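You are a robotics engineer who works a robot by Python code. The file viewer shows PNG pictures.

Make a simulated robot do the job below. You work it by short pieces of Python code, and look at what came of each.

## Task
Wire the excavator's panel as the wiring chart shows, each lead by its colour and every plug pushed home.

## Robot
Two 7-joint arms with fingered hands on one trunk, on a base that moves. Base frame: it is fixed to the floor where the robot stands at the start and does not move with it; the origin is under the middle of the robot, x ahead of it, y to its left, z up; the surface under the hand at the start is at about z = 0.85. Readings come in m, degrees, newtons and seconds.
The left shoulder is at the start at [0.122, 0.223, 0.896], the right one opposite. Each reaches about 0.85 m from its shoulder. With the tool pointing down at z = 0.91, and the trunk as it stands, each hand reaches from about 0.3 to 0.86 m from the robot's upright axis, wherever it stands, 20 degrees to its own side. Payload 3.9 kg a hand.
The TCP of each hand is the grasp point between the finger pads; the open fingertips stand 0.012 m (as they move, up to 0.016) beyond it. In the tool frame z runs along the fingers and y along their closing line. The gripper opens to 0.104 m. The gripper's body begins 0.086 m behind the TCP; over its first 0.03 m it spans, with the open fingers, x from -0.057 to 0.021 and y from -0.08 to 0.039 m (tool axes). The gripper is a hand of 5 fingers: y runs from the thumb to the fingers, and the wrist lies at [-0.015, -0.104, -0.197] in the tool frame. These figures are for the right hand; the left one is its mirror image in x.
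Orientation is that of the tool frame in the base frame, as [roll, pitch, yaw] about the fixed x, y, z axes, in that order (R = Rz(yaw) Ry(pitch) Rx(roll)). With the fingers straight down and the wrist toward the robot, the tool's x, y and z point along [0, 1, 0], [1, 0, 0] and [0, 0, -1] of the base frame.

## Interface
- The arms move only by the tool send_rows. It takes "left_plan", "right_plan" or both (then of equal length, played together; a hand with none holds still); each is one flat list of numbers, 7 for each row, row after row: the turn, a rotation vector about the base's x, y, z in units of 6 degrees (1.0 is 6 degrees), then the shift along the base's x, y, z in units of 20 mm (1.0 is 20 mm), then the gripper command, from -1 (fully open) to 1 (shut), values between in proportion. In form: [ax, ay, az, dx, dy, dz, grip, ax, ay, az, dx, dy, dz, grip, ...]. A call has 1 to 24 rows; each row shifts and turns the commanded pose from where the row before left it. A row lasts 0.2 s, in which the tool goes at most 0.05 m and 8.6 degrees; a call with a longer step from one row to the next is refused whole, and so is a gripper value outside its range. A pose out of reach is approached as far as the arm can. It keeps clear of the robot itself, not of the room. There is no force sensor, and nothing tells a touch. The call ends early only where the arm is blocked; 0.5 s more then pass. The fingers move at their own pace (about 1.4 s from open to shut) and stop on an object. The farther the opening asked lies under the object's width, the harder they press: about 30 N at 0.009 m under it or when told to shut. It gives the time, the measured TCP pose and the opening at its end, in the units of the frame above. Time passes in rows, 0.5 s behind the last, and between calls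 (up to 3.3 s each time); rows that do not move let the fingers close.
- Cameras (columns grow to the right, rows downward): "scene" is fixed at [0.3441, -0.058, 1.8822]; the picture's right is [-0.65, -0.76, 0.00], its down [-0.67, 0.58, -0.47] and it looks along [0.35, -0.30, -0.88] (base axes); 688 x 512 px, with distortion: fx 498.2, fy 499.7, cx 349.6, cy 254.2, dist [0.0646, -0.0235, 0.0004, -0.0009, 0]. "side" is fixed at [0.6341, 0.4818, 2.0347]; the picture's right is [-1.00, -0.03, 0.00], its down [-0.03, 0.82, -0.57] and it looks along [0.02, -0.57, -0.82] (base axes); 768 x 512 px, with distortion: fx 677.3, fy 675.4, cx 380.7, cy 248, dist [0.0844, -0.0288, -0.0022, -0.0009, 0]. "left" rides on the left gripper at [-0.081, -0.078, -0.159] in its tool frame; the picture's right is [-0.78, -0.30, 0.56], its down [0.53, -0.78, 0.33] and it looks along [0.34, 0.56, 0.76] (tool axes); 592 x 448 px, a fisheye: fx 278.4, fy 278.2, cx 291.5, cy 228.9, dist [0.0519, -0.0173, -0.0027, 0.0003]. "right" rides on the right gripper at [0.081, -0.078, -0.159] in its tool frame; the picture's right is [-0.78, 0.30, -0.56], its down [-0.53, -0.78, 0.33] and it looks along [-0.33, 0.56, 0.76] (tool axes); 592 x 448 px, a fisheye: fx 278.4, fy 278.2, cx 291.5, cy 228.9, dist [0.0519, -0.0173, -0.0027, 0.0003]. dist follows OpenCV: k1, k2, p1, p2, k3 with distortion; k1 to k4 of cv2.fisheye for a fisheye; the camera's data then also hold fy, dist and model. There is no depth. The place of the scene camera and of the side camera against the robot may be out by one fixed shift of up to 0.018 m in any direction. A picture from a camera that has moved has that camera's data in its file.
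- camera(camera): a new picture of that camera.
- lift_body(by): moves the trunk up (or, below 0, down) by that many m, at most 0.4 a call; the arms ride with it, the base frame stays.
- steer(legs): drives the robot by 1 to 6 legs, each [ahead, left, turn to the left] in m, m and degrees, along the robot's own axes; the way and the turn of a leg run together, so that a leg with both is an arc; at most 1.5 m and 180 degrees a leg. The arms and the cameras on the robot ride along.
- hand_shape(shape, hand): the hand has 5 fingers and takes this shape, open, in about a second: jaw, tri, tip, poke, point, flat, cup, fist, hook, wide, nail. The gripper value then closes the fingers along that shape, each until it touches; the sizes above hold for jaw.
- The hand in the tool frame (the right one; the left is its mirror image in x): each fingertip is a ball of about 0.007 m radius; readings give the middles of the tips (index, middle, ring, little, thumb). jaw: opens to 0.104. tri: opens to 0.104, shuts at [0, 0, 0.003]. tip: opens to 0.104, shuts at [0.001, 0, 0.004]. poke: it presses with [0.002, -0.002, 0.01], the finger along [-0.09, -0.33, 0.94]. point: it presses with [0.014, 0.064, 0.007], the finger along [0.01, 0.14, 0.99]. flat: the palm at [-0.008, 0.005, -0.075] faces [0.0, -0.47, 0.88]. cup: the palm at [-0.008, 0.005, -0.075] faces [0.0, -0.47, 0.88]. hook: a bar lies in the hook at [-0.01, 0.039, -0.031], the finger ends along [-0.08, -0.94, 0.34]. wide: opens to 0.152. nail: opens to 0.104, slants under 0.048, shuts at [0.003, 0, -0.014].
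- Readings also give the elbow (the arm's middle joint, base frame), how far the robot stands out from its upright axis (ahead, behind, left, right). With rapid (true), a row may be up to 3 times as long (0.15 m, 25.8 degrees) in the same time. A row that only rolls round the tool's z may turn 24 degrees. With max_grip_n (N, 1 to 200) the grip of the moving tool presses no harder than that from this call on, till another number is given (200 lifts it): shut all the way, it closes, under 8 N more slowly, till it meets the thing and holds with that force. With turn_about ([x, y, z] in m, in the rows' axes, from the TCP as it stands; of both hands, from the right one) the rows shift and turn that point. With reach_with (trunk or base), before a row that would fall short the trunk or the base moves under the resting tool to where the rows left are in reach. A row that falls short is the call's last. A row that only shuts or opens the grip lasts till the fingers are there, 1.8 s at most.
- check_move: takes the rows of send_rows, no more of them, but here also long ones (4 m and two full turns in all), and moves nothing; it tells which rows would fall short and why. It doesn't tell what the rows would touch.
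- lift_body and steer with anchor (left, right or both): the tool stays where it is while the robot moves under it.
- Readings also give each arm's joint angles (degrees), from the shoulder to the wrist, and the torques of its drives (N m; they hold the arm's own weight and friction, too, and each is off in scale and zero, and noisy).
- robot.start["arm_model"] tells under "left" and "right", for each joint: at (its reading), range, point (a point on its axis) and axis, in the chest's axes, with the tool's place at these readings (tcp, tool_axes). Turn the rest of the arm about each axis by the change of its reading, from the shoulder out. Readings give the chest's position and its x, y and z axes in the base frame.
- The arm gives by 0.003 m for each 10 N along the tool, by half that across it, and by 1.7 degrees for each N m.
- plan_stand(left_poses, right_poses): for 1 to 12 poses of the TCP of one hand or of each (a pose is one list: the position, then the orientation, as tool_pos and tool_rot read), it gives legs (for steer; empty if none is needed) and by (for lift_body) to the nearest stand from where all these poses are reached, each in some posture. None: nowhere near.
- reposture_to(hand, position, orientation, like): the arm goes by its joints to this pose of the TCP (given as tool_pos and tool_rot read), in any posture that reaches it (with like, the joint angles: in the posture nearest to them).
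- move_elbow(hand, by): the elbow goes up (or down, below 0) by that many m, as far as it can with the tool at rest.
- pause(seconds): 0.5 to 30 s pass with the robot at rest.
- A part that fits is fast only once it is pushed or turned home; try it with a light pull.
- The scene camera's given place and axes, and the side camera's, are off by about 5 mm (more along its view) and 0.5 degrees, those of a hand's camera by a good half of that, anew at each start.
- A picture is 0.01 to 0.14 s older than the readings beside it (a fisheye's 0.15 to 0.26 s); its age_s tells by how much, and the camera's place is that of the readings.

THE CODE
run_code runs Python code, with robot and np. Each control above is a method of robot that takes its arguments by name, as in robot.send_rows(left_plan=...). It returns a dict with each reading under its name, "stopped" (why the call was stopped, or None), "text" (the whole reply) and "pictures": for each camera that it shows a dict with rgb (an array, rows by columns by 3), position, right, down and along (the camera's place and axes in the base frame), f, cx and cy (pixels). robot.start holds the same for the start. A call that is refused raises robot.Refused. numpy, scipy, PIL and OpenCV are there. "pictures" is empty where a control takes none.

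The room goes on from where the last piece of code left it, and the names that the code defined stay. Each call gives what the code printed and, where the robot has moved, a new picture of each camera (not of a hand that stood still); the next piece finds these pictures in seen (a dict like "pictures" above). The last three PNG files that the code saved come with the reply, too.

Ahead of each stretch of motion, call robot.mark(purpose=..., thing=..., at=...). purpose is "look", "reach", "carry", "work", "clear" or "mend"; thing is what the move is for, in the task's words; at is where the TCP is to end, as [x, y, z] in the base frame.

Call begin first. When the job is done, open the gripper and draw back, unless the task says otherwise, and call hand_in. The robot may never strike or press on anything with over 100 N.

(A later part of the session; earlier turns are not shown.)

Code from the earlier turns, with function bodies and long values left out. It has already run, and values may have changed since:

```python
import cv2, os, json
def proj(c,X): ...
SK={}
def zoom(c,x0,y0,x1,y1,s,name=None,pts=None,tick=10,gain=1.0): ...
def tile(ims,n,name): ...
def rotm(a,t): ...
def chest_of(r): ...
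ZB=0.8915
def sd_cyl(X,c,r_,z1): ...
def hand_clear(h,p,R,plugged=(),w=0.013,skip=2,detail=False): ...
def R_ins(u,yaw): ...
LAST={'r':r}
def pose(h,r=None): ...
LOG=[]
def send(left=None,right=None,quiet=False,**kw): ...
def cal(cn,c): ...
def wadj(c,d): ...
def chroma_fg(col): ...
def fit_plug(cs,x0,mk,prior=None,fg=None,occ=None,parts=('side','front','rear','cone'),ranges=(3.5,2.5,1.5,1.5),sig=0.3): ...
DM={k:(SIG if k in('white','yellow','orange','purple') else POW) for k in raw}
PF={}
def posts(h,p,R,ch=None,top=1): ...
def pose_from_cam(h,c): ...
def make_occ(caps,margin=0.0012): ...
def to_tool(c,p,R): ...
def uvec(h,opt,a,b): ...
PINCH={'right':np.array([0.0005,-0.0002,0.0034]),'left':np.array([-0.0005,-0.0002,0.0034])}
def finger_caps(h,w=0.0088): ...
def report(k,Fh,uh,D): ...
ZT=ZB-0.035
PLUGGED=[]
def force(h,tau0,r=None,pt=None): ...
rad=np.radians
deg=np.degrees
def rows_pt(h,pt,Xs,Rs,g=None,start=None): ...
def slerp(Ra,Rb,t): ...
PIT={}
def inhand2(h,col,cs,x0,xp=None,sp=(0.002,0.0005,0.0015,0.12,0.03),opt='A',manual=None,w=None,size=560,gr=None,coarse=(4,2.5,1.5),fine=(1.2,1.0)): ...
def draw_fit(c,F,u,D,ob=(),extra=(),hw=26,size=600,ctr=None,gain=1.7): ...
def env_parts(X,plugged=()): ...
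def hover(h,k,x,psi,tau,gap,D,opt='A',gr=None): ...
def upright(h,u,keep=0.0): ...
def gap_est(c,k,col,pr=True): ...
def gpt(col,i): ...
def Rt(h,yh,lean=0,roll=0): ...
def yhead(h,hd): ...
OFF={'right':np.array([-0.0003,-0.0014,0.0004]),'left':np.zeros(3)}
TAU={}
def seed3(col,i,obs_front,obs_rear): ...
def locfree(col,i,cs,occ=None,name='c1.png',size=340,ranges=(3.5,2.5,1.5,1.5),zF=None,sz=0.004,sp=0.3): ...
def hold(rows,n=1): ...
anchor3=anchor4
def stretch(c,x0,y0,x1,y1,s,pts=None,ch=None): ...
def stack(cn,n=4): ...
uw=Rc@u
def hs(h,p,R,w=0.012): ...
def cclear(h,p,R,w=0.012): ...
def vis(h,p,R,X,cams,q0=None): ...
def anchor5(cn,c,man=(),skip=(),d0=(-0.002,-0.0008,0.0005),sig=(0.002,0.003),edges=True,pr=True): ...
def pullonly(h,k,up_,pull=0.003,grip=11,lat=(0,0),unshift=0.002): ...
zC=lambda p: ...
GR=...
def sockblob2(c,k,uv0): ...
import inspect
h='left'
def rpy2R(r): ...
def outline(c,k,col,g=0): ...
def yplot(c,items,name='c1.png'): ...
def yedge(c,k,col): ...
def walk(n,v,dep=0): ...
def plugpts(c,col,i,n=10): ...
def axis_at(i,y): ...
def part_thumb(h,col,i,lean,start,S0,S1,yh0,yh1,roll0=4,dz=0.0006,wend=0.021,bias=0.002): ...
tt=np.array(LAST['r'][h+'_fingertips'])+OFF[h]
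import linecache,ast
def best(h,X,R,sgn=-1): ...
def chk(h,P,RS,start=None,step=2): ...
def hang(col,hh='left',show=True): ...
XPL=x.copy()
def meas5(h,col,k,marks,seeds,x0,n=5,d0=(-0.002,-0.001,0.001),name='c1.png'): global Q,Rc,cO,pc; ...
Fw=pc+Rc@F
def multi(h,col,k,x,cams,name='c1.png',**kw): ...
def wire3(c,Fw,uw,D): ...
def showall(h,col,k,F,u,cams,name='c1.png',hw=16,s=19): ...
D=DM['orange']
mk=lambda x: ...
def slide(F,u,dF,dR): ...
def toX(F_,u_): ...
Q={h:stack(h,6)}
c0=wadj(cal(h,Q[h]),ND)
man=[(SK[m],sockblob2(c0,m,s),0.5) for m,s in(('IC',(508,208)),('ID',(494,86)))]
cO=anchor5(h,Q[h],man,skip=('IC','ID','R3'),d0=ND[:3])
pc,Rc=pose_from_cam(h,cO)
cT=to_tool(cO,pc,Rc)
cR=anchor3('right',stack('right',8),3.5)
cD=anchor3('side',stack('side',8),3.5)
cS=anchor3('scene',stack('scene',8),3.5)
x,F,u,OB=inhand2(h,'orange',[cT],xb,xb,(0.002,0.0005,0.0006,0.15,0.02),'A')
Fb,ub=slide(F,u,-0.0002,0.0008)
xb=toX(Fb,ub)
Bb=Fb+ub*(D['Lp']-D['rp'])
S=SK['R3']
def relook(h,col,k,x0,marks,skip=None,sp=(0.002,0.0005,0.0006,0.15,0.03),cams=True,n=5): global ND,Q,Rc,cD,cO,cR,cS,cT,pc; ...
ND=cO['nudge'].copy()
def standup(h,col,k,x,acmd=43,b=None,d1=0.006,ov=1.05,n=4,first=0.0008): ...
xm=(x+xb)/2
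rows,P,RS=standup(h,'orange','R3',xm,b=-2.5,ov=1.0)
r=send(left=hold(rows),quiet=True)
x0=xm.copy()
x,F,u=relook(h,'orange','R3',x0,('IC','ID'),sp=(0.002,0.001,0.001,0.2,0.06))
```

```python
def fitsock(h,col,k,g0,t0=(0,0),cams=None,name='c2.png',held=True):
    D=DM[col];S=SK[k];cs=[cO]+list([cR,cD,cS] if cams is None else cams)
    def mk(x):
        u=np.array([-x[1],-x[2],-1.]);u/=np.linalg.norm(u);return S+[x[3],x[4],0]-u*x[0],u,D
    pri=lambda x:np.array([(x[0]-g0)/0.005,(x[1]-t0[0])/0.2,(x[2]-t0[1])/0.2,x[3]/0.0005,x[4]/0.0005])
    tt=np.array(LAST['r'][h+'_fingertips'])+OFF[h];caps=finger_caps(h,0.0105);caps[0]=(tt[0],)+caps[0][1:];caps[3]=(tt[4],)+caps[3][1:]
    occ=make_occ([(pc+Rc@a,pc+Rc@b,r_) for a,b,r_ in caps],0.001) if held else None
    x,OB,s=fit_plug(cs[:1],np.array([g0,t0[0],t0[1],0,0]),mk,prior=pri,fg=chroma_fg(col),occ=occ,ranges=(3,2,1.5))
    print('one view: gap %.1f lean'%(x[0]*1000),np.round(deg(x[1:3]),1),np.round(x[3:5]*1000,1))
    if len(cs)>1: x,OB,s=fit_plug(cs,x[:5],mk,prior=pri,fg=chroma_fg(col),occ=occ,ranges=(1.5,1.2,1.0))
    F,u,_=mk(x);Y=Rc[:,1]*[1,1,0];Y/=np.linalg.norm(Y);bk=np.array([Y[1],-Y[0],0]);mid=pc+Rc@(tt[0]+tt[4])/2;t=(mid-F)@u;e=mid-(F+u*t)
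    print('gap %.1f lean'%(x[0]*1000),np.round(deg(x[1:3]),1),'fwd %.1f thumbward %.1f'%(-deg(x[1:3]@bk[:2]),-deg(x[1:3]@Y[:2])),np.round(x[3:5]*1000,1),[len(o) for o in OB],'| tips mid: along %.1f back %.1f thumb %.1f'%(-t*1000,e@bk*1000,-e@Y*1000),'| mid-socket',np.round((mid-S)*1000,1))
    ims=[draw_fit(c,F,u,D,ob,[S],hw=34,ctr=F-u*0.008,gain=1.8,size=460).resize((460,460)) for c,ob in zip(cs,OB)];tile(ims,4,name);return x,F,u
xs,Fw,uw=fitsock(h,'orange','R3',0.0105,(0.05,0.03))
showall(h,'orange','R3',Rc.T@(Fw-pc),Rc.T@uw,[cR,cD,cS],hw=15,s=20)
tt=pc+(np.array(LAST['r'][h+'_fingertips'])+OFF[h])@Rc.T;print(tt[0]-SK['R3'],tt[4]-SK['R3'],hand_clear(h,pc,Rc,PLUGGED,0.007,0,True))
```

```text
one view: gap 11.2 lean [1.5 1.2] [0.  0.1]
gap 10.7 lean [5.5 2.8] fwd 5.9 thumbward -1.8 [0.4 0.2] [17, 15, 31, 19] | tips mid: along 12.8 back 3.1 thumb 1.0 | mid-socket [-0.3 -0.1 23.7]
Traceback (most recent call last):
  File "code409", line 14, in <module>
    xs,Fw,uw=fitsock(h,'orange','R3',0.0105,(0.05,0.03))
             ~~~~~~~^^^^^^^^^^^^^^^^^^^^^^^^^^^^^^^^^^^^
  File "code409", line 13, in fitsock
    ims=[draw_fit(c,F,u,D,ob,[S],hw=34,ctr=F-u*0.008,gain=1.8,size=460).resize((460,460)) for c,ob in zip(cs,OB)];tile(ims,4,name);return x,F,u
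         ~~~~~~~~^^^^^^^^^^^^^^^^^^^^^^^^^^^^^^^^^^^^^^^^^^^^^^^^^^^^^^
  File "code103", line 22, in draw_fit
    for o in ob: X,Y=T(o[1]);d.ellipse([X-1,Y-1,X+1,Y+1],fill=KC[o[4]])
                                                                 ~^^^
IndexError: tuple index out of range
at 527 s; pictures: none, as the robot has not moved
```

```python
src=inspect.getsource(fitsock).replace("draw_fit(c,F,u,D,ob,[S]","draw_fit(c,F,u,D,[tuple(o[:4])+(list(KC)[0],) for o in ob],[S]")
linecache.cache['codeFS']=(len(src),None,src.splitlines(True),'codeFS');exec(compile(src,'codeFS','exec'))
xs,Fw,uw=fitsock(h,'orange','R3',0.0105,(0.05,0.03))
showall(h,'orange','R3',Rc.T@(Fw-pc),Rc.T@uw,[cR,cD,cS],hw=15,s=20)
tt=pc+(np.array(LAST['r'][h+'_fingertips'])+OFF[h])@Rc.T;print(tt[0]-SK['R3'],tt[4]-SK['R3'],hand_clear(h,pc,Rc,PLUGGED,0.007,0,True))
for j in range(176,226):
    rr=LOG[j][3]
    if j in(183,184,185,195,196,197,210,211,212,222,223,224): print(j,rr['left_opening'],rr['left_fingertips'][0],rr['left_fingertips'][4])
for j,(l,r_,kw,rr) in enumerate(LOG):
    if r_ is not None and j<173 and rr['right_opening']<0.0052: print(j,rr['right_opening'],rr['right_fingertips'][0],rr['right_fingertips'][4],kw)
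```

```text
one view: gap 11.2 lean [1.5 1.2] [0.  0.1]
gap 10.7 lean [5.5 2.8] fwd 5.9 thumbward -1.8 [0.4 0.2] [17, 15, 31, 19] | tips mid: along 12.8 back 3.1 thumb 1.0 | mid-socket [-0.3 -0.1 23.7]
[ 0.0064 -0.0077  0.0226] [-0.007   0.0076  0.0248] {'blocks': (16.4, 0), 'plugs': (2.2, 2)}
183 0.0071 [-0.0042, 0.0104, -0.0127] [-0.0008, -0.0125, -0.0148]
184 0.0062 [-0.0042, 0.0104, -0.0127] [-0.0019, -0.0134, -0.0149]
185 0.0061 [-0.0028, 0.0094, -0.0127] [0.0009, -0.0124, -0.016]
195 0.0066 [-0.0043, 0.0102, -0.0129] [-0.0024, -0.0132, -0.0154]
196 0.0061 [-0.0028, 0.01, -0.0122] [0.0015, -0.0116, -0.0158]
197 0.0051 [-0.0028, 0.01, -0.0122] [0.0015, -0.0116, -0.0158]
210 0.0068 [-0.0046, 0.0091, -0.013] [-0.0008, -0.012, -0.0145]
211 0.0057 [-0.0016, 0.0094, -0.0129] [-0.0008, -0.012, -0.0145]
212 0.0056 [-0.0036, 0.0101, -0.0118] [0.0007, -0.0121, -0.0161]
222 0.0072 [-0.003, 0.0099, -0.0133] [-0.0016, -0.0128, -0.0163]
223 0.0057 [-0.003, 0.0099, -0.0133] [-0.0017, -0.0121, -0.0157]
224 0.0056 [-0.0028, 0.0103, -0.012] [0.0004, -0.0103, -0.0156]
4 0.0002 [0.0005, 0.0073, 0.0033] [0.0007, -0.0058, 0.0029] {}
6 0.0034 [0.0009, 0.0102, 0.0048] [0.0007, -0.0105, 0.0047] {'max_grip_n': 6}
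7 0.0001 [0.0019, 0.0034, 0.0037] [0.0001, -0.0081, 0.0035] {}
24 0.0009 [0.0026, 0.0055, -0.0116] [0.0026, -0.0125, -0.0148] {'max_grip_n': 10}
25 0.0014 [0.0037, 0.0068, -0.0129] [0.0006, -0.0117, -0.0159] {}
26 0.0 [0.0034, 0.0058, -0.0118] [0.0029, -0.011, -0.0154] {'max_grip_n': 4}
31 0.0 [0.0049, 0.0027, -0.0146] [0.0026, -0.0107, -0.0145] {'max_grip_n': 2}
32 0.0 [0.0049, 0.0027, -0.0146] [0.0023, -0.0075, -0.015] {'max_grip_n': 6}
33 0.0 [0.0049, 0.0027, -0.0146] [0.0023, -0.0075, -0.015] {}
46 0.0049 [0.0035, 0.0063, -0.0141] [0.0031, -0.0116, -0.0159] {'max_grip_n': 12}
47 0.003 [0.0031, 0.0052, -0.0147] [-0.0001, -0.0112, -0.0154] {'max_grip_n': 14}
48 0.0009 [0.003, 0.0056, -0.0131] [0.0013, -0.0114, -0.0145] {'max_grip_n': 8}
49 0.0 [0.003, 0.0056, -0.0131] [0.0042, -0.011, -0.0152] {'max_grip_n': 8}
57 0.002 [0.0038, 0.005, -0.0132] [0.0018, -0.0106, -0.0171] {'max_grip_n': 14}
58 0.002 [0.0046, 0.0051, -0.0151] [0.0018, -0.0106, -0.0171] {'max_grip_n': 14}
59 0.0003 [0.0052, 0.0049, -0.0145] [0.0013, -0.0102, -0.014] {'max_grip_n': 8}
60 0.0002 [0.0039, 0.0048, -0.0133] [0.0028, -0.0112, -0.0152] {'max_grip_n': 8}
78 0.004 [0.0078, 0.0094, -0.0115] [-0.0012, -0.011, -0.0159] {'max_grip_n': 12}
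79 0.0046 [0.003, 0.0102, -0.0115] [0.002, -0.0136, -0.0155] {'max_grip_n': 4}
80 0.0045 [0.0036, 0.0067, -0.0142] [0.003, -0.0113, -0.0163] {'max_grip_n': 14}
81 0.0 [0.0049, 0.0029, -0.0137] [0.0001, -0.0055, -0.0162] {}
86 0.0019 [0.0036, 0.0028, -0.0155] [0.0028, -0.0135, -0.016] {'max_grip_n': 8}
89 0.0003 [0.0036, 0.0038, -0.0131] [0.0031, -0.0078, -0.0152] {'max_grip_n': 7}
109 0.0051 [0.0028, 0.0086, -0.0127] [0.001, -0.0126, -0.0159] {'max_grip_n': 8}
118 0.0049 [0.004, 0.009, -0.0141] [0.0017, -0.0132, -0.0152] {}
121 0.0044 [0.0028, 0.0086, -0.0139] [-0.0003, -0.0108, -0.0166] {'max_grip_n': 22}
122 0.0038 [0.004, 0.0082, -0.0125] [0.0032, -0.0121, -0.0151] {'max_grip_n': 14}
123 0.0002 [0.0055, 0.0026, -0.0139] [-0.0011, -0.0063, -0.0151] {'max_grip_n': 14}
133 0.0051 [0.0039, 0.0082, -0.0134] [0.0031, -0.0127, -0.0153] {'max_grip_n': 9}
134 0.0051 [0.0039, 0.0082, -0.0134] [0.0031, -0.0127, -0.0153] {}
135 0.0046 [0.0039, 0.0082, -0.0134] [0.002, -0.0132, -0.0139] {}
136 0.0048 [0.0037, 0.0091, -0.0134] [0.0009, -0.0128, -0.0147] {'max_grip_n': 10}
137 0.004 [0.0037, 0.0091, -0.0134] [-0.0013, -0.0115, -0.0158] {'max_grip_n': 28}
138 0.0035 [0.0026, 0.009, -0.0112] [0.0002, -0.0123, -0.0144] {'max_grip_n': 10}
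156 0.0049 [0.0023, 0.0104, -0.0118] [-0.0012, -0.0124, -0.0161] {'max_grip_n': 30}
157 0.0042 [0.0037, 0.009, -0.0115] [0.0018, -0.0145, -0.0151] {'max_grip_n': 12}
171 0.0048 [0.0029, 0.0093, -0.0125] [-0.0015, -0.013, -0.0147] {'max_grip_n': 12}
at 527 s; pictures: c2.png, c1.png
```

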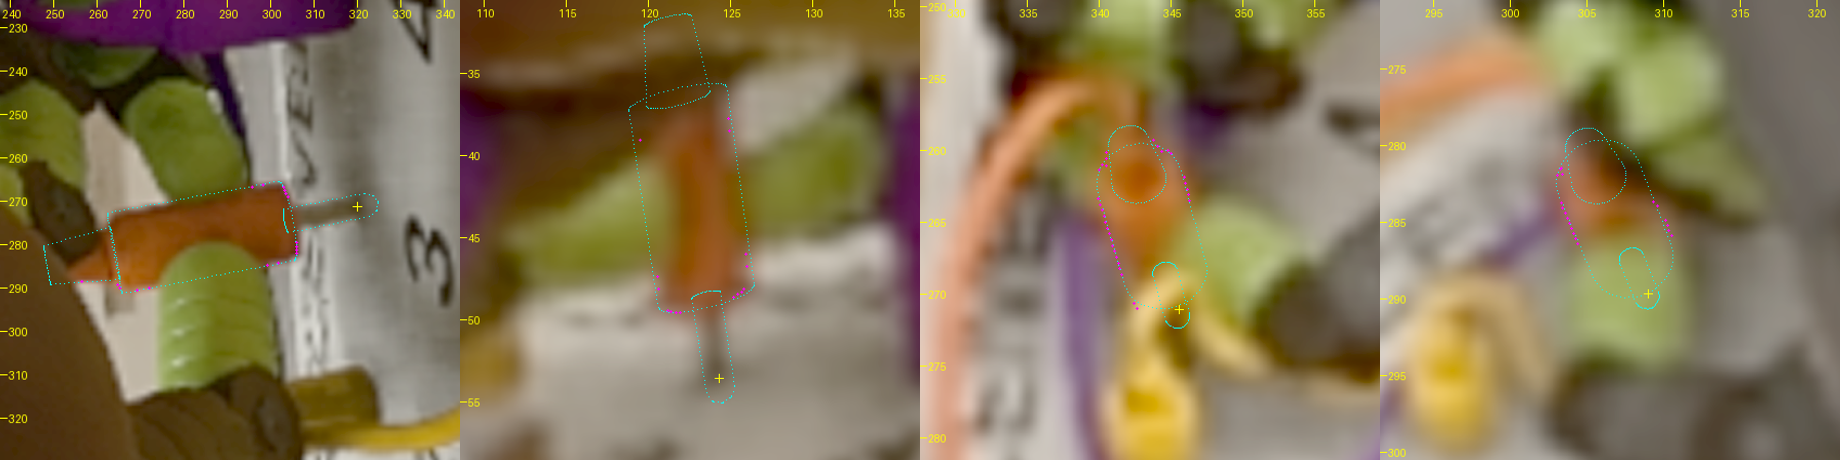

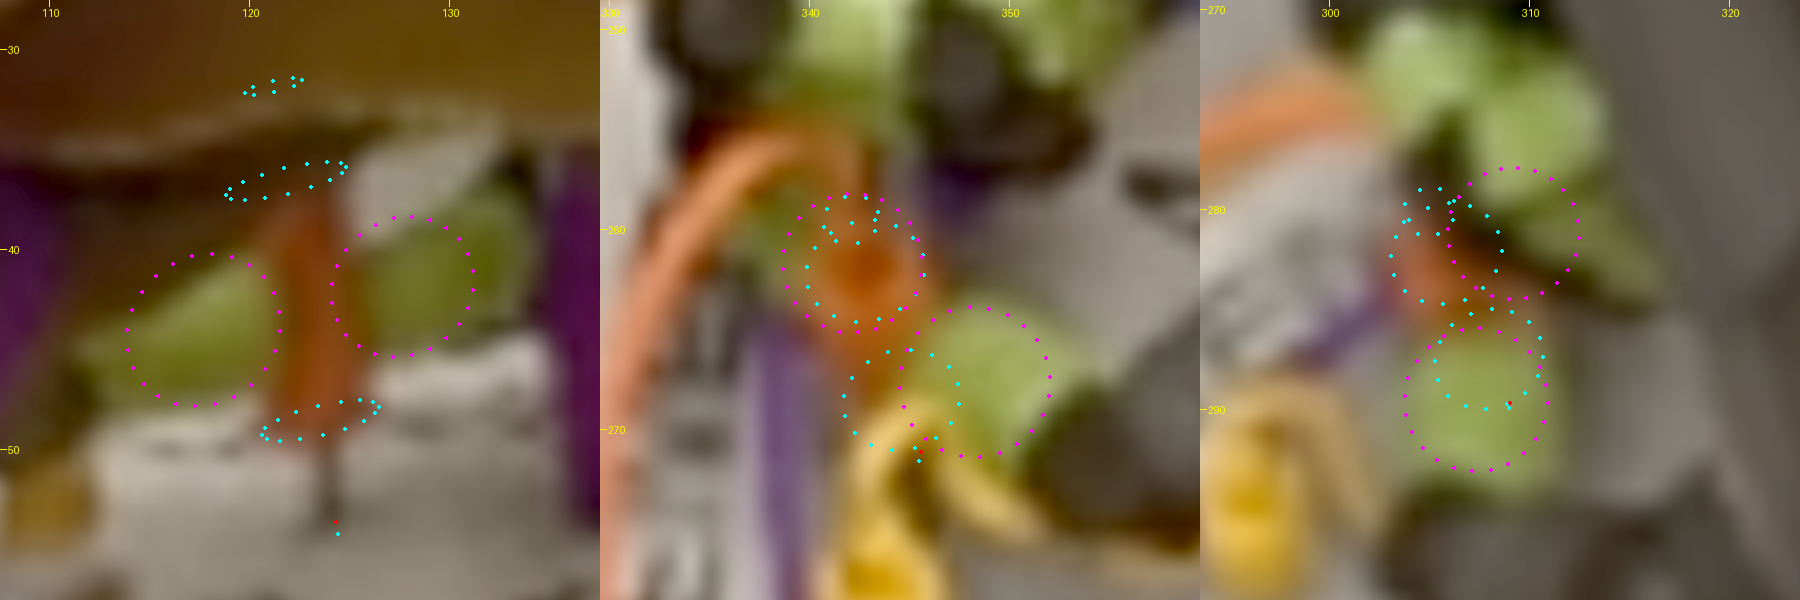

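```python
Y=Rc[:,1]*[1,1,0];Y/=np.linalg.norm(Y);bk=np.array([Y[1],-Y[0],0]);ax=np.cross(Y,[0,0,1.]);Xp=pc+Rc@PINCH[h]
def det(h,p,R,w=0.007,pl=None):
    S=hs(h,p,R,w);out={}
    for k in (pl or PLUGGED):
        v=np.minimum(sd_cyl(S[:,:3],SK[k],0.006,ZB+0.026),sd_cyl(S[:,:3],SK[k],0.0035,ZB+0.036))-S[:,3]
        if v.min()<0.012: out[k]=(round(1000*float(v.min()),1),int(v.argmin()))
    d=env_parts(S[:,:3])
    for k in('blocks','board','table'):
        v=d[k]-S[:,3]
        for i in np.where(v<0.008)[0]: out[k+str(i)]=round(1000*float(v[i]),1)
    return out
for dpsi in(0,4,8):
    for roll in(0,2,4):
        R=rotm(np.array([0,0,1.]),rad(dpsi))@rotm(ax,rad(roll))@Rc;X=Xp+bk*0.003+[0,0,-0.0125];print(dpsi,roll,det(h,X-R@PINCH[h],R))
print(ax,Y,(rotm(ax,rad(2))@Y))
```

```text
0 0 {'R4': (-0.3, 2), 'blocks0': 3.9, 'blocks1': 3.9, 'blocks6': 5.6}
0 2 {'R4': (-0.4, 2), 'blocks0': 4.3, 'blocks1': 3.6, 'blocks6': 4.5}
0 4 {'R4': (-0.6, 2), 'blocks0': 4.7, 'blocks1': 3.3, 'blocks6': 3.5}
4 0 {'R4': (1.6, 2), 'blocks0': 3.9, 'blocks1': 3.9, 'blocks6': 5.6}
4 2 {'R4': (1.5, 2), 'blocks0': 4.3, 'blocks1': 3.6, 'blocks6': 4.5}
4 4 {'R4': (1.4, 2), 'blocks0': 4.7, 'blocks1': 3.3, 'blocks6': 3.5}
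8 0 {'R4': (3.5, 2), 'blocks0': 3.9, 'blocks1': 3.9, 'blocks6': 5.6}
8 2 {'R4': (3.4, 2), 'blocks0': 4.3, 'blocks1': 3.6, 'blocks6': 4.5}
8 4 {'R4': (3.2, 2), 'blocks0': 4.7, 'blocks1': 3.3, 'blocks6': 3.5}
[-0.717  -0.6971  0.    ] [ 0.6971 -0.717   0.    ] [ 0.6967 -0.7165  0.0349]
at 527 s; pictures: none, as the robot has not moved
```

```python
p_,R_=pose(h);X=p_+R_@PINCH[h];Rz=rotm(np.array([0,0,1.]),rad(4))
f=np.arange(1,6)/5
Xs=[X+bk*0.0018+[0,0,-0.001]]+[X+bk*(0.0018+0.002*min(1,1.3*f_))-Y*0.002*f_+[0,0,-0.001-0.0185*f_] for f_ in f]
Rs=[Rz@R_]+[Rz@rotm(ax,rad(1.0)*f_)@R_ for f_ in f]
rows,P,RS=rows_pt(h,PINCH[h],Xs,Rs,start=(p_,R_))
robot.mark(purpose='work',thing='orange plug: push home in RECEIVER 3',at=list(map(float,P[-1])))
r=send(left=hold(rows,2),max_grip_n=27,quiet=True);print('force',force(h,TAU[h])[0],'opening',r[h+'_opening'],'tips',r[h+'_fingertips'][0],r[h+'_fingertips'][4],r['stopped'],'moved',np.round((pose(h)[0]+pose(h)[1]@PINCH[h]-X)*1000,1))
def relook2(h,k,marks,cams=True,n=4):
    global Q,cO,pc,Rc,cT,cR,cD,cS,ND
    Q={h:stack(h,n)};c0=wadj(cal(h,Q[h]),ND);man=[]
    for m in marks:
        uv=proj(c0,SK[m])[0];x_,y_=np.round(uv).astype(int);a=cv2.GaussianBlur(c0['rgb'].astype(np.float32),(0,0),2.5)[y_-14:y_+15,x_-14:x_+15];ch=a/(a.sum(2,keepdims=True)+10);w=np.linalg.norm(ch-np.median(ch.reshape(-1,3),0),axis=2);j,i=np.unravel_index(w.argmax(),w.shape)
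        man.append((SK[m],sockblob2(c0,m,(x_-14+i,y_-14+j)),0.5))
    cO=anchor5(h,Q[h],man,skip=tuple(marks)+(k,),d0=ND[:3]);ND=cO['nudge'].copy();pc,Rc=pose_from_cam(h,cO);cT=to_tool(cO,pc,Rc)
    if cams: cR=anchor3('right',stack('right',6),3.5,skip=(k,));cD=anchor3('side',stack('side',6),3.5);cS=anchor3('scene',stack('scene',6),3.5)
    m=np.round(proj(cO,SK[k]+[0,0,0.015])[0]).astype(int);stretch(cO,m[0]-45,m[1]-65,m[0]+45,m[1]+50,9,pts=list(proj(cO,[SK[k]+[0,0,z] for z in(0,.005,.01,.02,.03)]))).save('c1.png')
relook2(h,'R3',('IC','ID'));gap_est(cO,'R3','orange');gap_est(cO,'R4','purple')
```

```text
force [ 5.3  3.3 18.8] opening 0.0032 tips [-0.0028, 0.0083, -0.0134] [0.0009, -0.0111, -0.0153] None moved [-2.9 -2.  -9.8]
51 edges ['sR1', 'lR4', 'tIC', 'tID', 'l0BOOM'] nudge [-1.6 -1.8  0.   1.3  0.6  0. ] sd [0.1 0.1 0.2 0.6 1.2 0.9] manual res [[-0.4, -0.0], [-0.3, -0.2]]
(with 264 edges) edges at [(np.float64(0.2), 53), (np.float64(-5.1), 35), (np.float64(6.4), 24)]
edges at [(np.float64(0.1), 58), (np.float64(-4.1), 41), (np.float64(-5.0), 24)]
at 529 s; pictures: scene, left, side, c1.png
```

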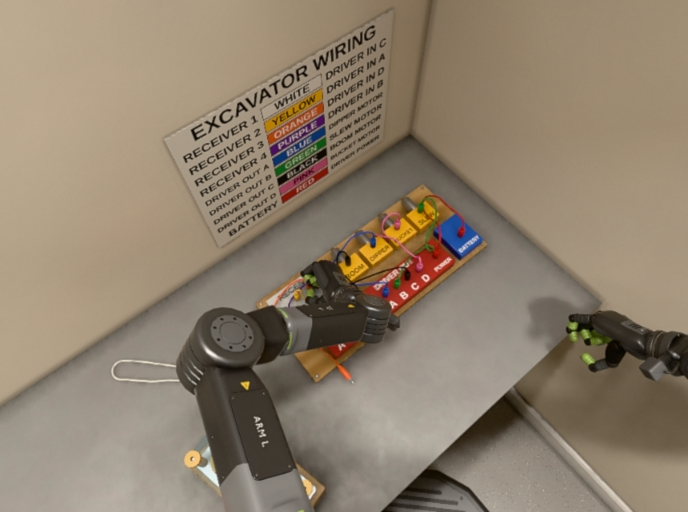

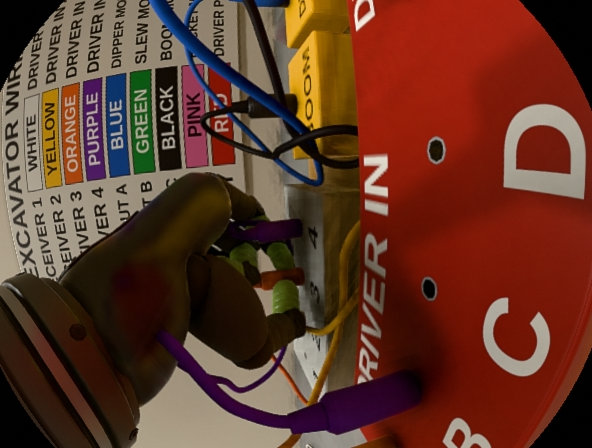

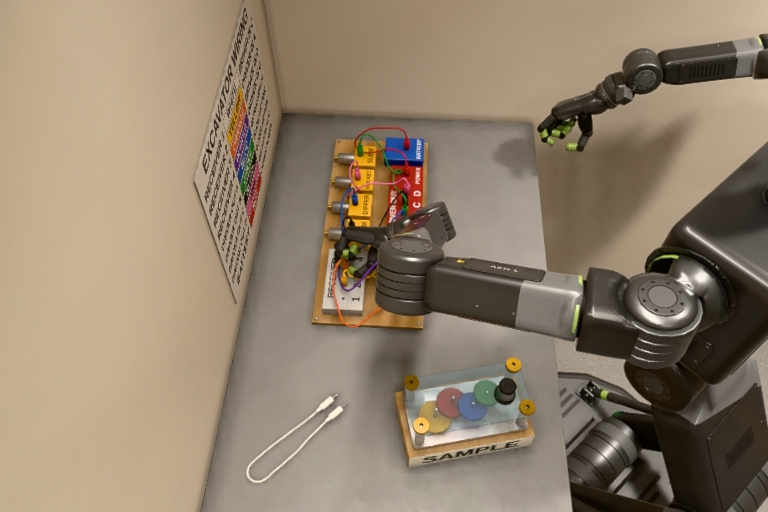

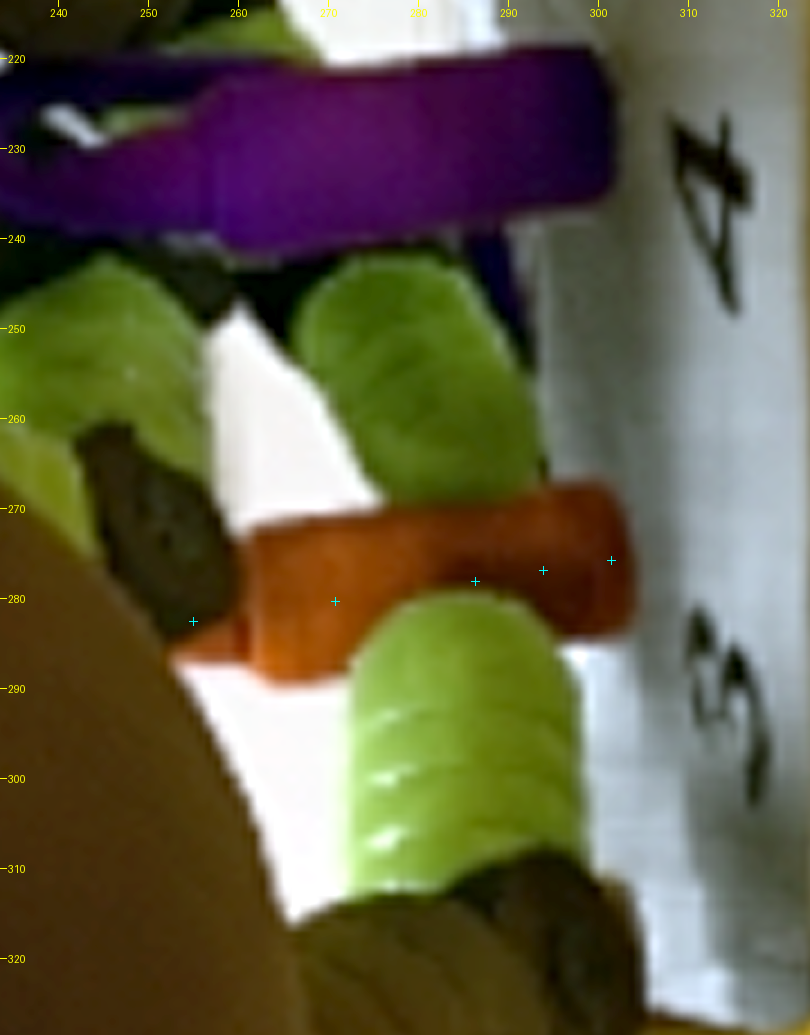

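```python
PLUGGED.append('R3')
pullonly(h,'R3',0.0095,lat=tuple(-bk[:2]*0.002))
relook2(h,'R3',('IC','ID'));gap_est(cO,'R3','orange');gap_est(cO,'R4','purple');print(LAST['r']['left_opening'])
ims=[zoom(cD,320,235,390,305,9,gain=1.3),zoom(cS,275,250,345,320,9,gain=1.3),zoom(cR,75,15,155,85,8,gain=1.5)];tile(ims,3,'c2.png')
zoom(cO,140,190,380,448,5,'c3.png',gain=1.8,tick=20)
```

```text
pull [ 2.8 -0.1 -3.1] [-0.4  0.4 -0.1]
42 edges ['sR1', 'lR3', 'lR4', 'tIC', 'tID'] nudge [-1.2 -2.   0.7  0.5  1.3 -1.6] sd [0.2 0.2 0.2 1.  1.5 1.2] manual res [[-1.4, -0.5], [3.1, -7.2]]
(with 263 edges) edges at [(np.float64(0.4), 56), (np.float64(-5.4), 36), (np.float64(6.4), 26)]
edges at [(np.float64(0.0), 58), (np.float64(-4.3), 23), (np.float64(-5.4), 19)]
0.0027
at 530 s; pictures: scene, side, c1.png, c2.png, c3.png
```

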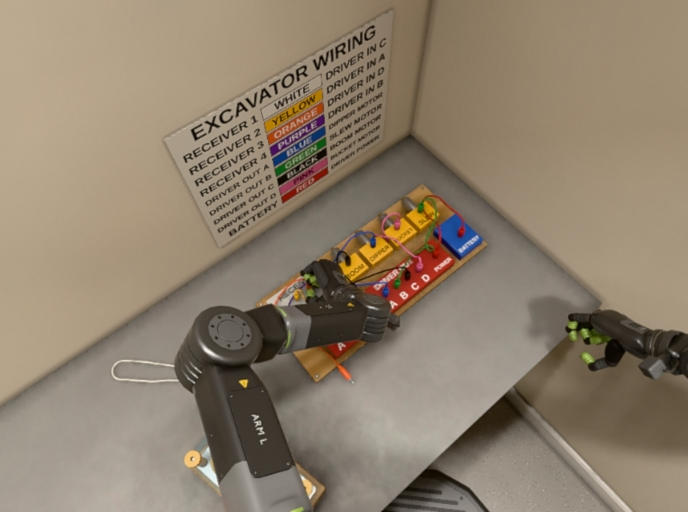

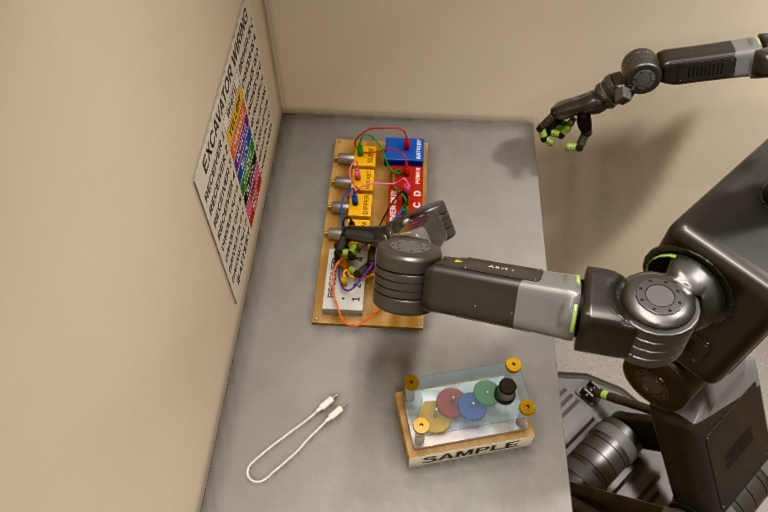

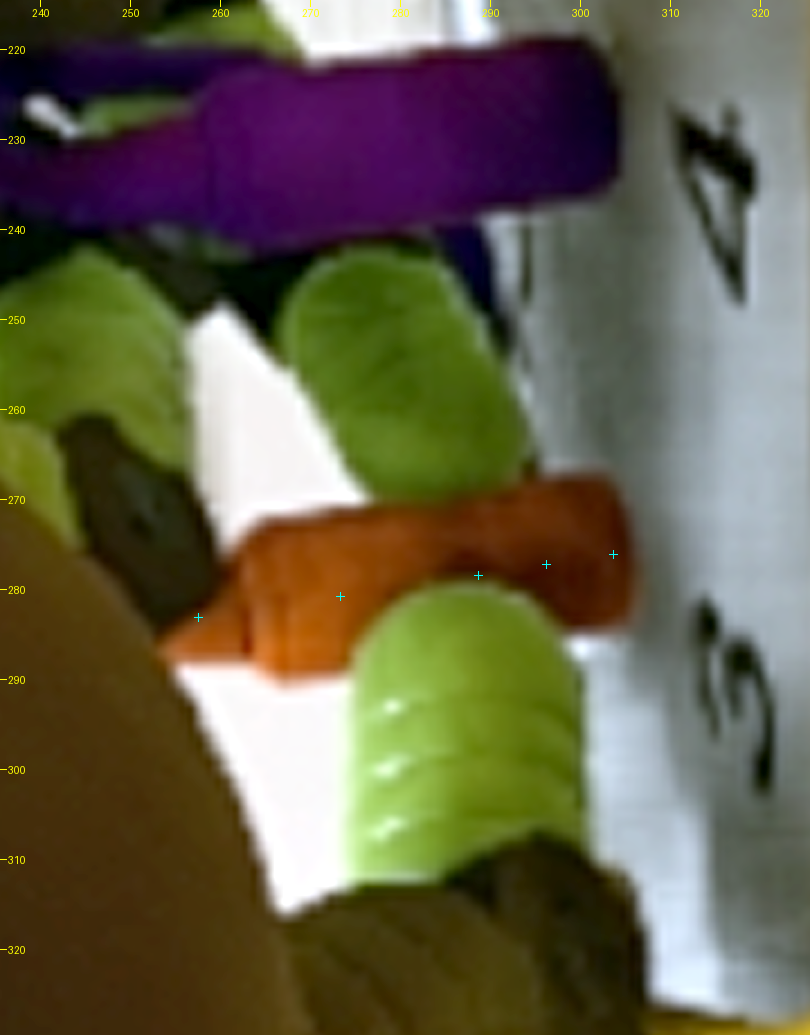

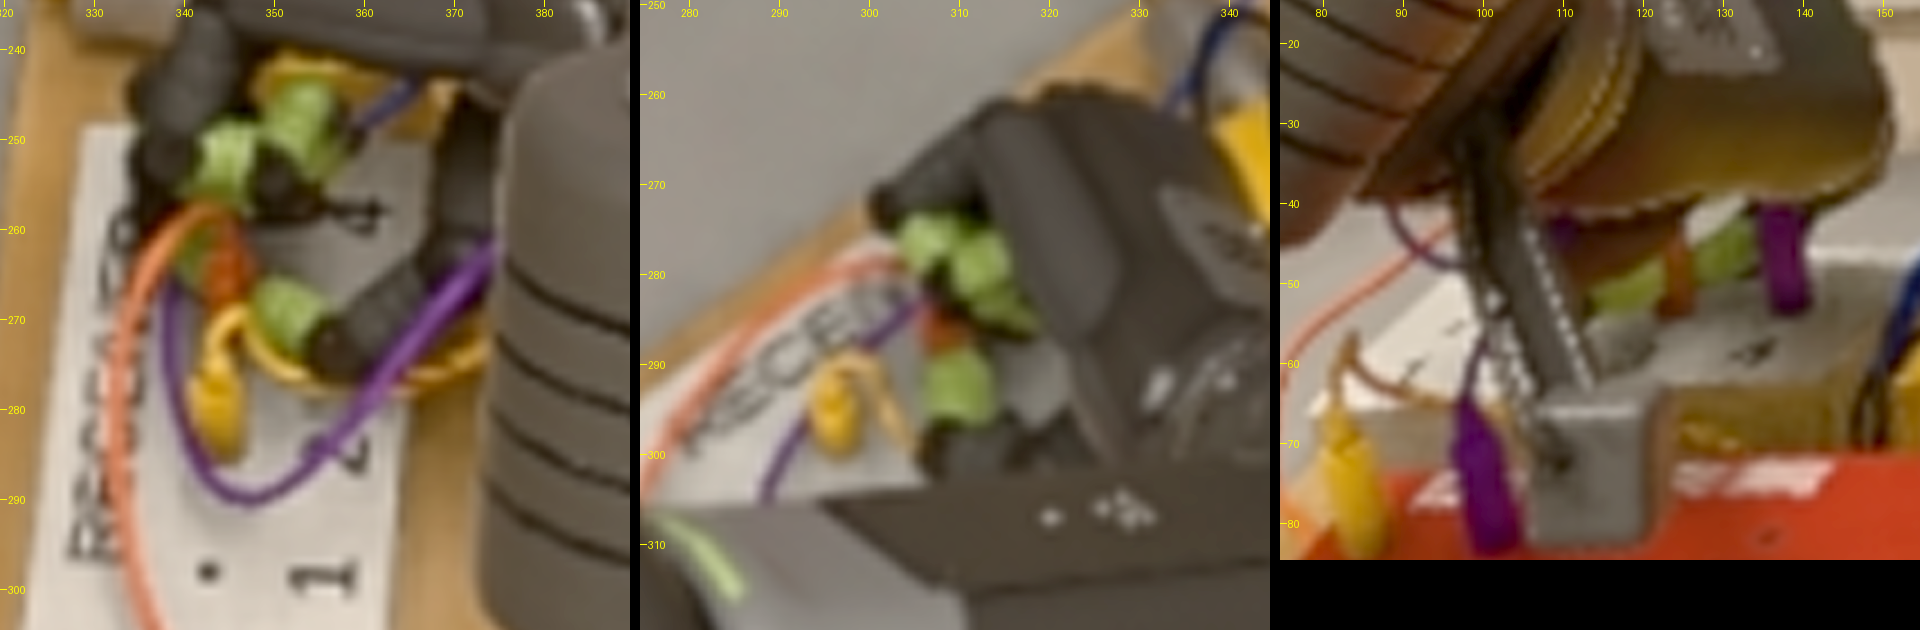

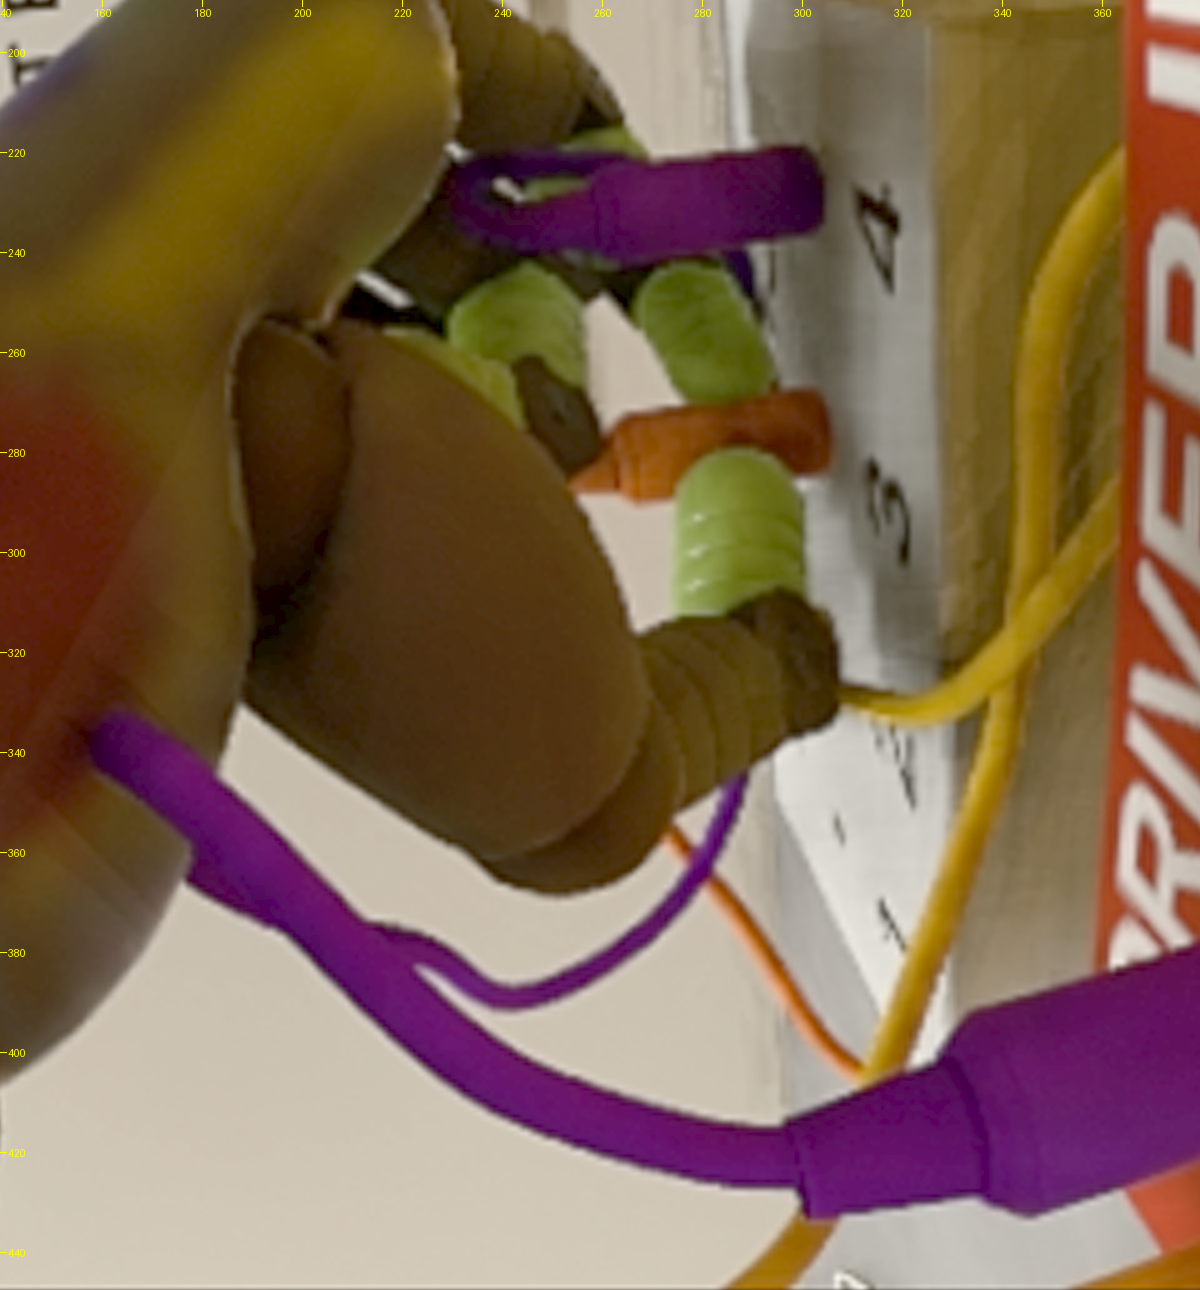

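```python
ims=[zoom(cS,320,345,370,395,14,gain=1.3),zoom(cR,30,95,80,145,14,gain=1.3)];tile(ims,2,'c1.png')
```

```text
at 530 s; pictures: c1.png
```

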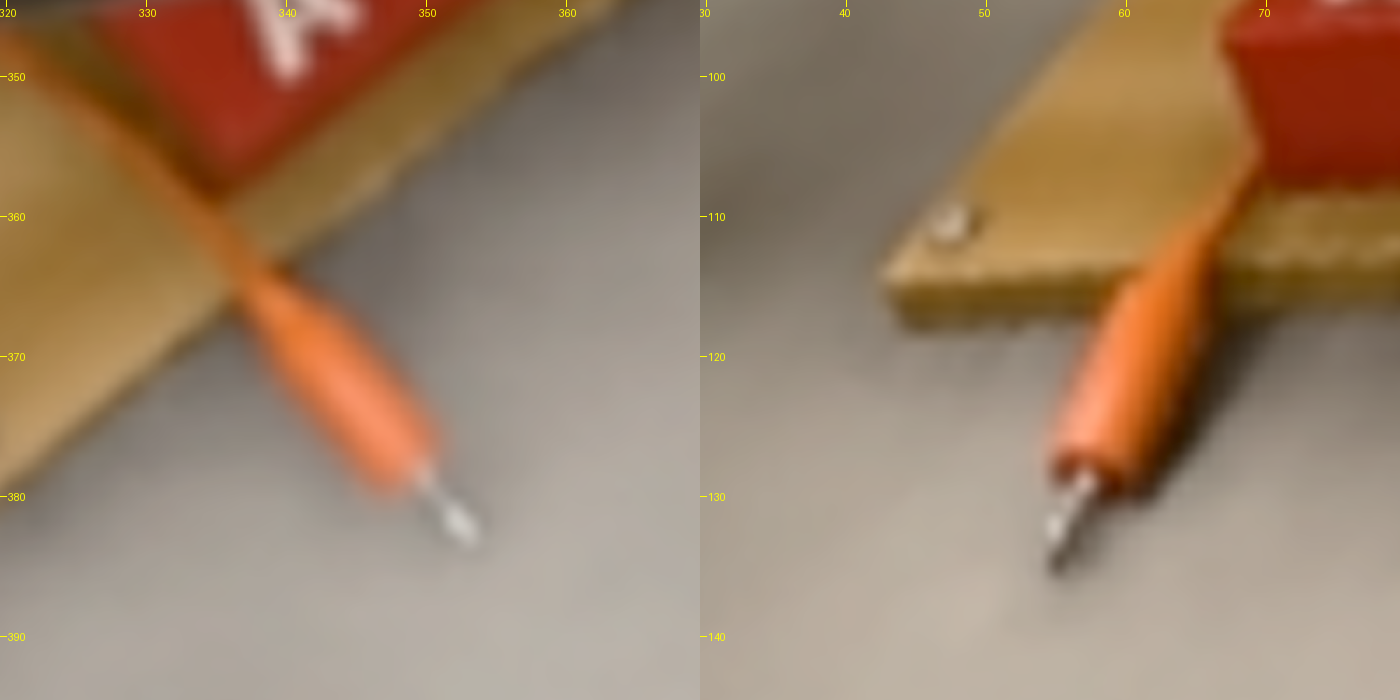

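```python
seed3('orange',1,[(cS,(348.8,378)),(cR,(57.6,128.3))],[(cS,(341,368)),(cR,(62.5,117.5))])
ims=locfree('orange',1,[cS,cR],zF=ZT+0.0065,size=500)
G=gpt('orange',1);hd=PF['orange',1][1];print(G,deg(hd),deg(PIT['orange',1]))
ch=chest_of(LAST['r'])
for a in(27,33,38):
    for dyaw in(0,):
        R=Rt(h,yhead(h,hd)+dyaw,a+deg(PIT['orange',1]));p=G-R@PINCH[h];print(a,dyaw,hand_clear(h,p,R,PLUGGED,0.022,0,True),det(h,p,R,0.022),cclear(h,p,R,0.022));posts(h,p,R)
for psi in range(-150,-20,10):
    R_=R_ins(uvec(h,'A',rad(42),0),psi);ps=SK['ID']+[0,0,GR-0.003]-R_@PINCH[h];ph,Rh=hover(h,'ID',XPL,psi,43-deg(XPL[3]),0.003,DM['orange'])
    print(psi,det(h,ps,R_),{k:v for k,v in cclear(h,ps,R_).items() if v<15},vis(h,ph,Rh,SK['ID']+[0,0,0.003],[cR,cS,cD]),np.round(ph+Rh@np.array([-0.081,-0.078,-0.159]),3))
```

```text
[ 0.5365 -0.2023  0.8552] -178.77410469550944 -9.732833059008463 0.02438301127144731
orange 1 [ 0.5363 -0.2023  0.8566] [-177.7  -10. ] moved [-0.2 -0.   1.4] [47, 43] rms 0.63 pin over table 1.7
[ 0.5521 -0.2017  0.8594] -177.70417196851844 -9.960284830189838
27 0 {'table': (1.7, 1), 'board': (4.1, 11), 'blocks': (-15.0, 13), 'plugs': (0.3, 19)} {'IA': (0.8, 19), 'blocks10': 1.3, 'blocks11': 5.0, 'blocks12': 5.7, 'blocks13': -15.0, 'blocks14': -4.5, 'blocks15': 5.8, 'blocks16': -11.8, 'blocks17': -1.5, 'blocks19': 5.4, 'blocks26': -7.8, 'blocks27': -3.6, 'board10': 7.3, 'board11': 4.1, 'board14': 6.7, 'table0': 1.7, 'table1': 1.7, 'table6': 5.0} {'green': 155, 'blue': 123, 'pink': 215, 'purple': 40, 'black': 102, 'yellow': 13}
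   [  77.   66. -116.  105.  107.  -19.  -20.] margin 31 clear 46 [0.6086 0.1472 1.2096]
   [  84.   64. -127.  105.  -66.   15.  155.] margin 17 clear 51 [0.6142 0.1349 1.2254]
33 0 {'table': (1.6, 1), 'board': (1.9, 11), 'blocks': (-18.6, 13), 'plugs': (0.1, 16)} {'IA': (0.6, 16), 'blocks3': 8.0, 'blocks10': -0.4, 'blocks11': 3.6, 'blocks12': 3.5, 'blocks13': -18.6, 'blocks14': -4.4, 'blocks15': 4.9, 'blocks16': -17.6, 'blocks17': -1.4, 'blocks18': 6.8, 'blocks19': -1.5, 'blocks26': -10.1, 'blocks27': -6.6, 'blocks28': 4.0, 'board10': 5.1, 'board11': 1.9, 'board13': 4.9, 'board14': 2.9, 'board16': 6.4, 'board17': 4.8, 'board26': 7.0, 'table0': 1.7, 'table1': 1.6, 'table2': 7.8, 'table6': 4.6} {'green': 154, 'blue': 121, 'pink': 214, 'purple': 34, 'black': 101, 'yellow': 18}
   [  83.   63. -126.  101.  137.  -19.  -44.] margin 21 clear 46 [0.6151 0.1306 1.2218]
   [  83.   63. -126.  101.  -43.   19.  136.] margin 21 clear 46 [0.6151 0.1306 1.2218]
38 0 {'table': (1.6, 1), 'board': (-0.3, 14), 'blocks': (-19.8, 13), 'plugs': (-0.6, 16)} {'IA': (-0.1, 16), 'blocks3': 5.2, 'blocks4': 7.6, 'blocks10': -1.7, 'blocks11': 2.5, 'blocks12': 2.2, 'blocks13': -19.8, 'blocks14': -4.4, 'blocks15': 5.0, 'blocks16': -18.1, 'blocks17': -1.4, 'blocks18': 6.8, 'blocks19': -7.6, 'blocks26': -10.0, 'blocks27': -9.0, 'blocks28': 0.7, 'board2': 7.6, 'board10': 3.2, 'board11': 0.2, 'board13': 1.4, 'board14': -0.3, 'board16': 1.4, 'board17': 0.2, 'board26': 2.1, 'table0': 1.8, 'table1': 1.6, 'table2': 7.6, 'table6': 4.2} {'green': 154, 'blue': 119, 'pink': 214, 'purple': 28, 'black': 99, 'yellow': 21}
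   [  75.   64. -116.   97.  140.  -27.  -46.] margin 24 clear 38 [0.6106 0.1378 1.203 ]
   [  82.   63. -126.   97.  -30.   24.  127.] margin 21 clear 43 [0.6158 0.126  1.2175]
-150 {'IB': (4.9, 8), 'blocks0': 5.7, 'blocks1': 6.6} {'purple': -9, 'yellow': 12} [6, -11, -33] [ 0.602 -0.155  0.963]
-140 {'IB': (1.1, 8), 'blocks0': 5.7, 'blocks1': 6.6} {'purple': -12, 'yellow': 12} [8, -13, -39] [ 0.573 -0.16   0.963]
-130 {'IB': (1.6, 8), 'blocks0': 5.7, 'blocks1': 6.6} {'purple': -7} [8, -11, -25] [ 0.545 -0.17   0.963]
-120 {'IB': (3.6, 7), 'blocks0': 5.7, 'blocks1': 6.6} {'purple': 2} [13, -14, -10] [ 0.52  -0.185  0.963]
-110 {'IB': (6.9, 7), 'blocks0': 5.7, 'blocks1': 6.6} {'purple': 7} [18, -14, -7] [ 0.497 -0.204  0.963]
-100 {'OA': (8.0, 2), 'blocks0': 5.7, 'blocks1': 6.6} {'blue': 12, 'purple': 13} [20, -12, -12] [ 0.478 -0.226  0.963]
-90 {'OA': (4.8, 2), 'blocks0': 5.7, 'blocks1': 6.6} {'blue': 9} [22, -11, -20] [ 0.463 -0.252  0.963]
-80 {'OA': (3.3, 3), 'blocks0': 5.7, 'blocks1': 6.6} {'blue': 5} [23, -5, -27] [ 0.453 -0.279  0.963]
-70 {'OB': (11.8, 3), 'OA': (-3.2, 3), 'blocks0': 5.7, 'blocks1': 6.6} {'blue': -1} [22, 3, -37] [ 0.447 -0.309  0.963]
-60 {'OB': (11.2, 3), 'OA': (-4.3, 3), 'blocks0': 5.7, 'blocks1': 6.6} {'blue': -2} [23, -1, -40] [ 0.447 -0.338  0.963]
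-50 {'OA': (-3.9, 4), 'blocks0': 5.7, 'blocks1': 6.6} {'blue': -7, 'black': 8} [14, -15, -34] [ 0.452 -0.367  0.963]
-40 {'OA': (-3.4, 4), 'blocks0': 5.7, 'blocks1': 6.6} {'green': 14, 'blue': -4, 'black': 1} [-9, -23, -23] [ 0.462 -0.395  0.963]
-30 {'OA': (1.6, 5), 'blocks0': 5.7, 'blocks1': 6.6} {'green': 12, 'blue': -10, 'black': -3} [7, -34, -10] [ 0.477 -0.421  0.963]
at 530 s; pictures: c1.png
```

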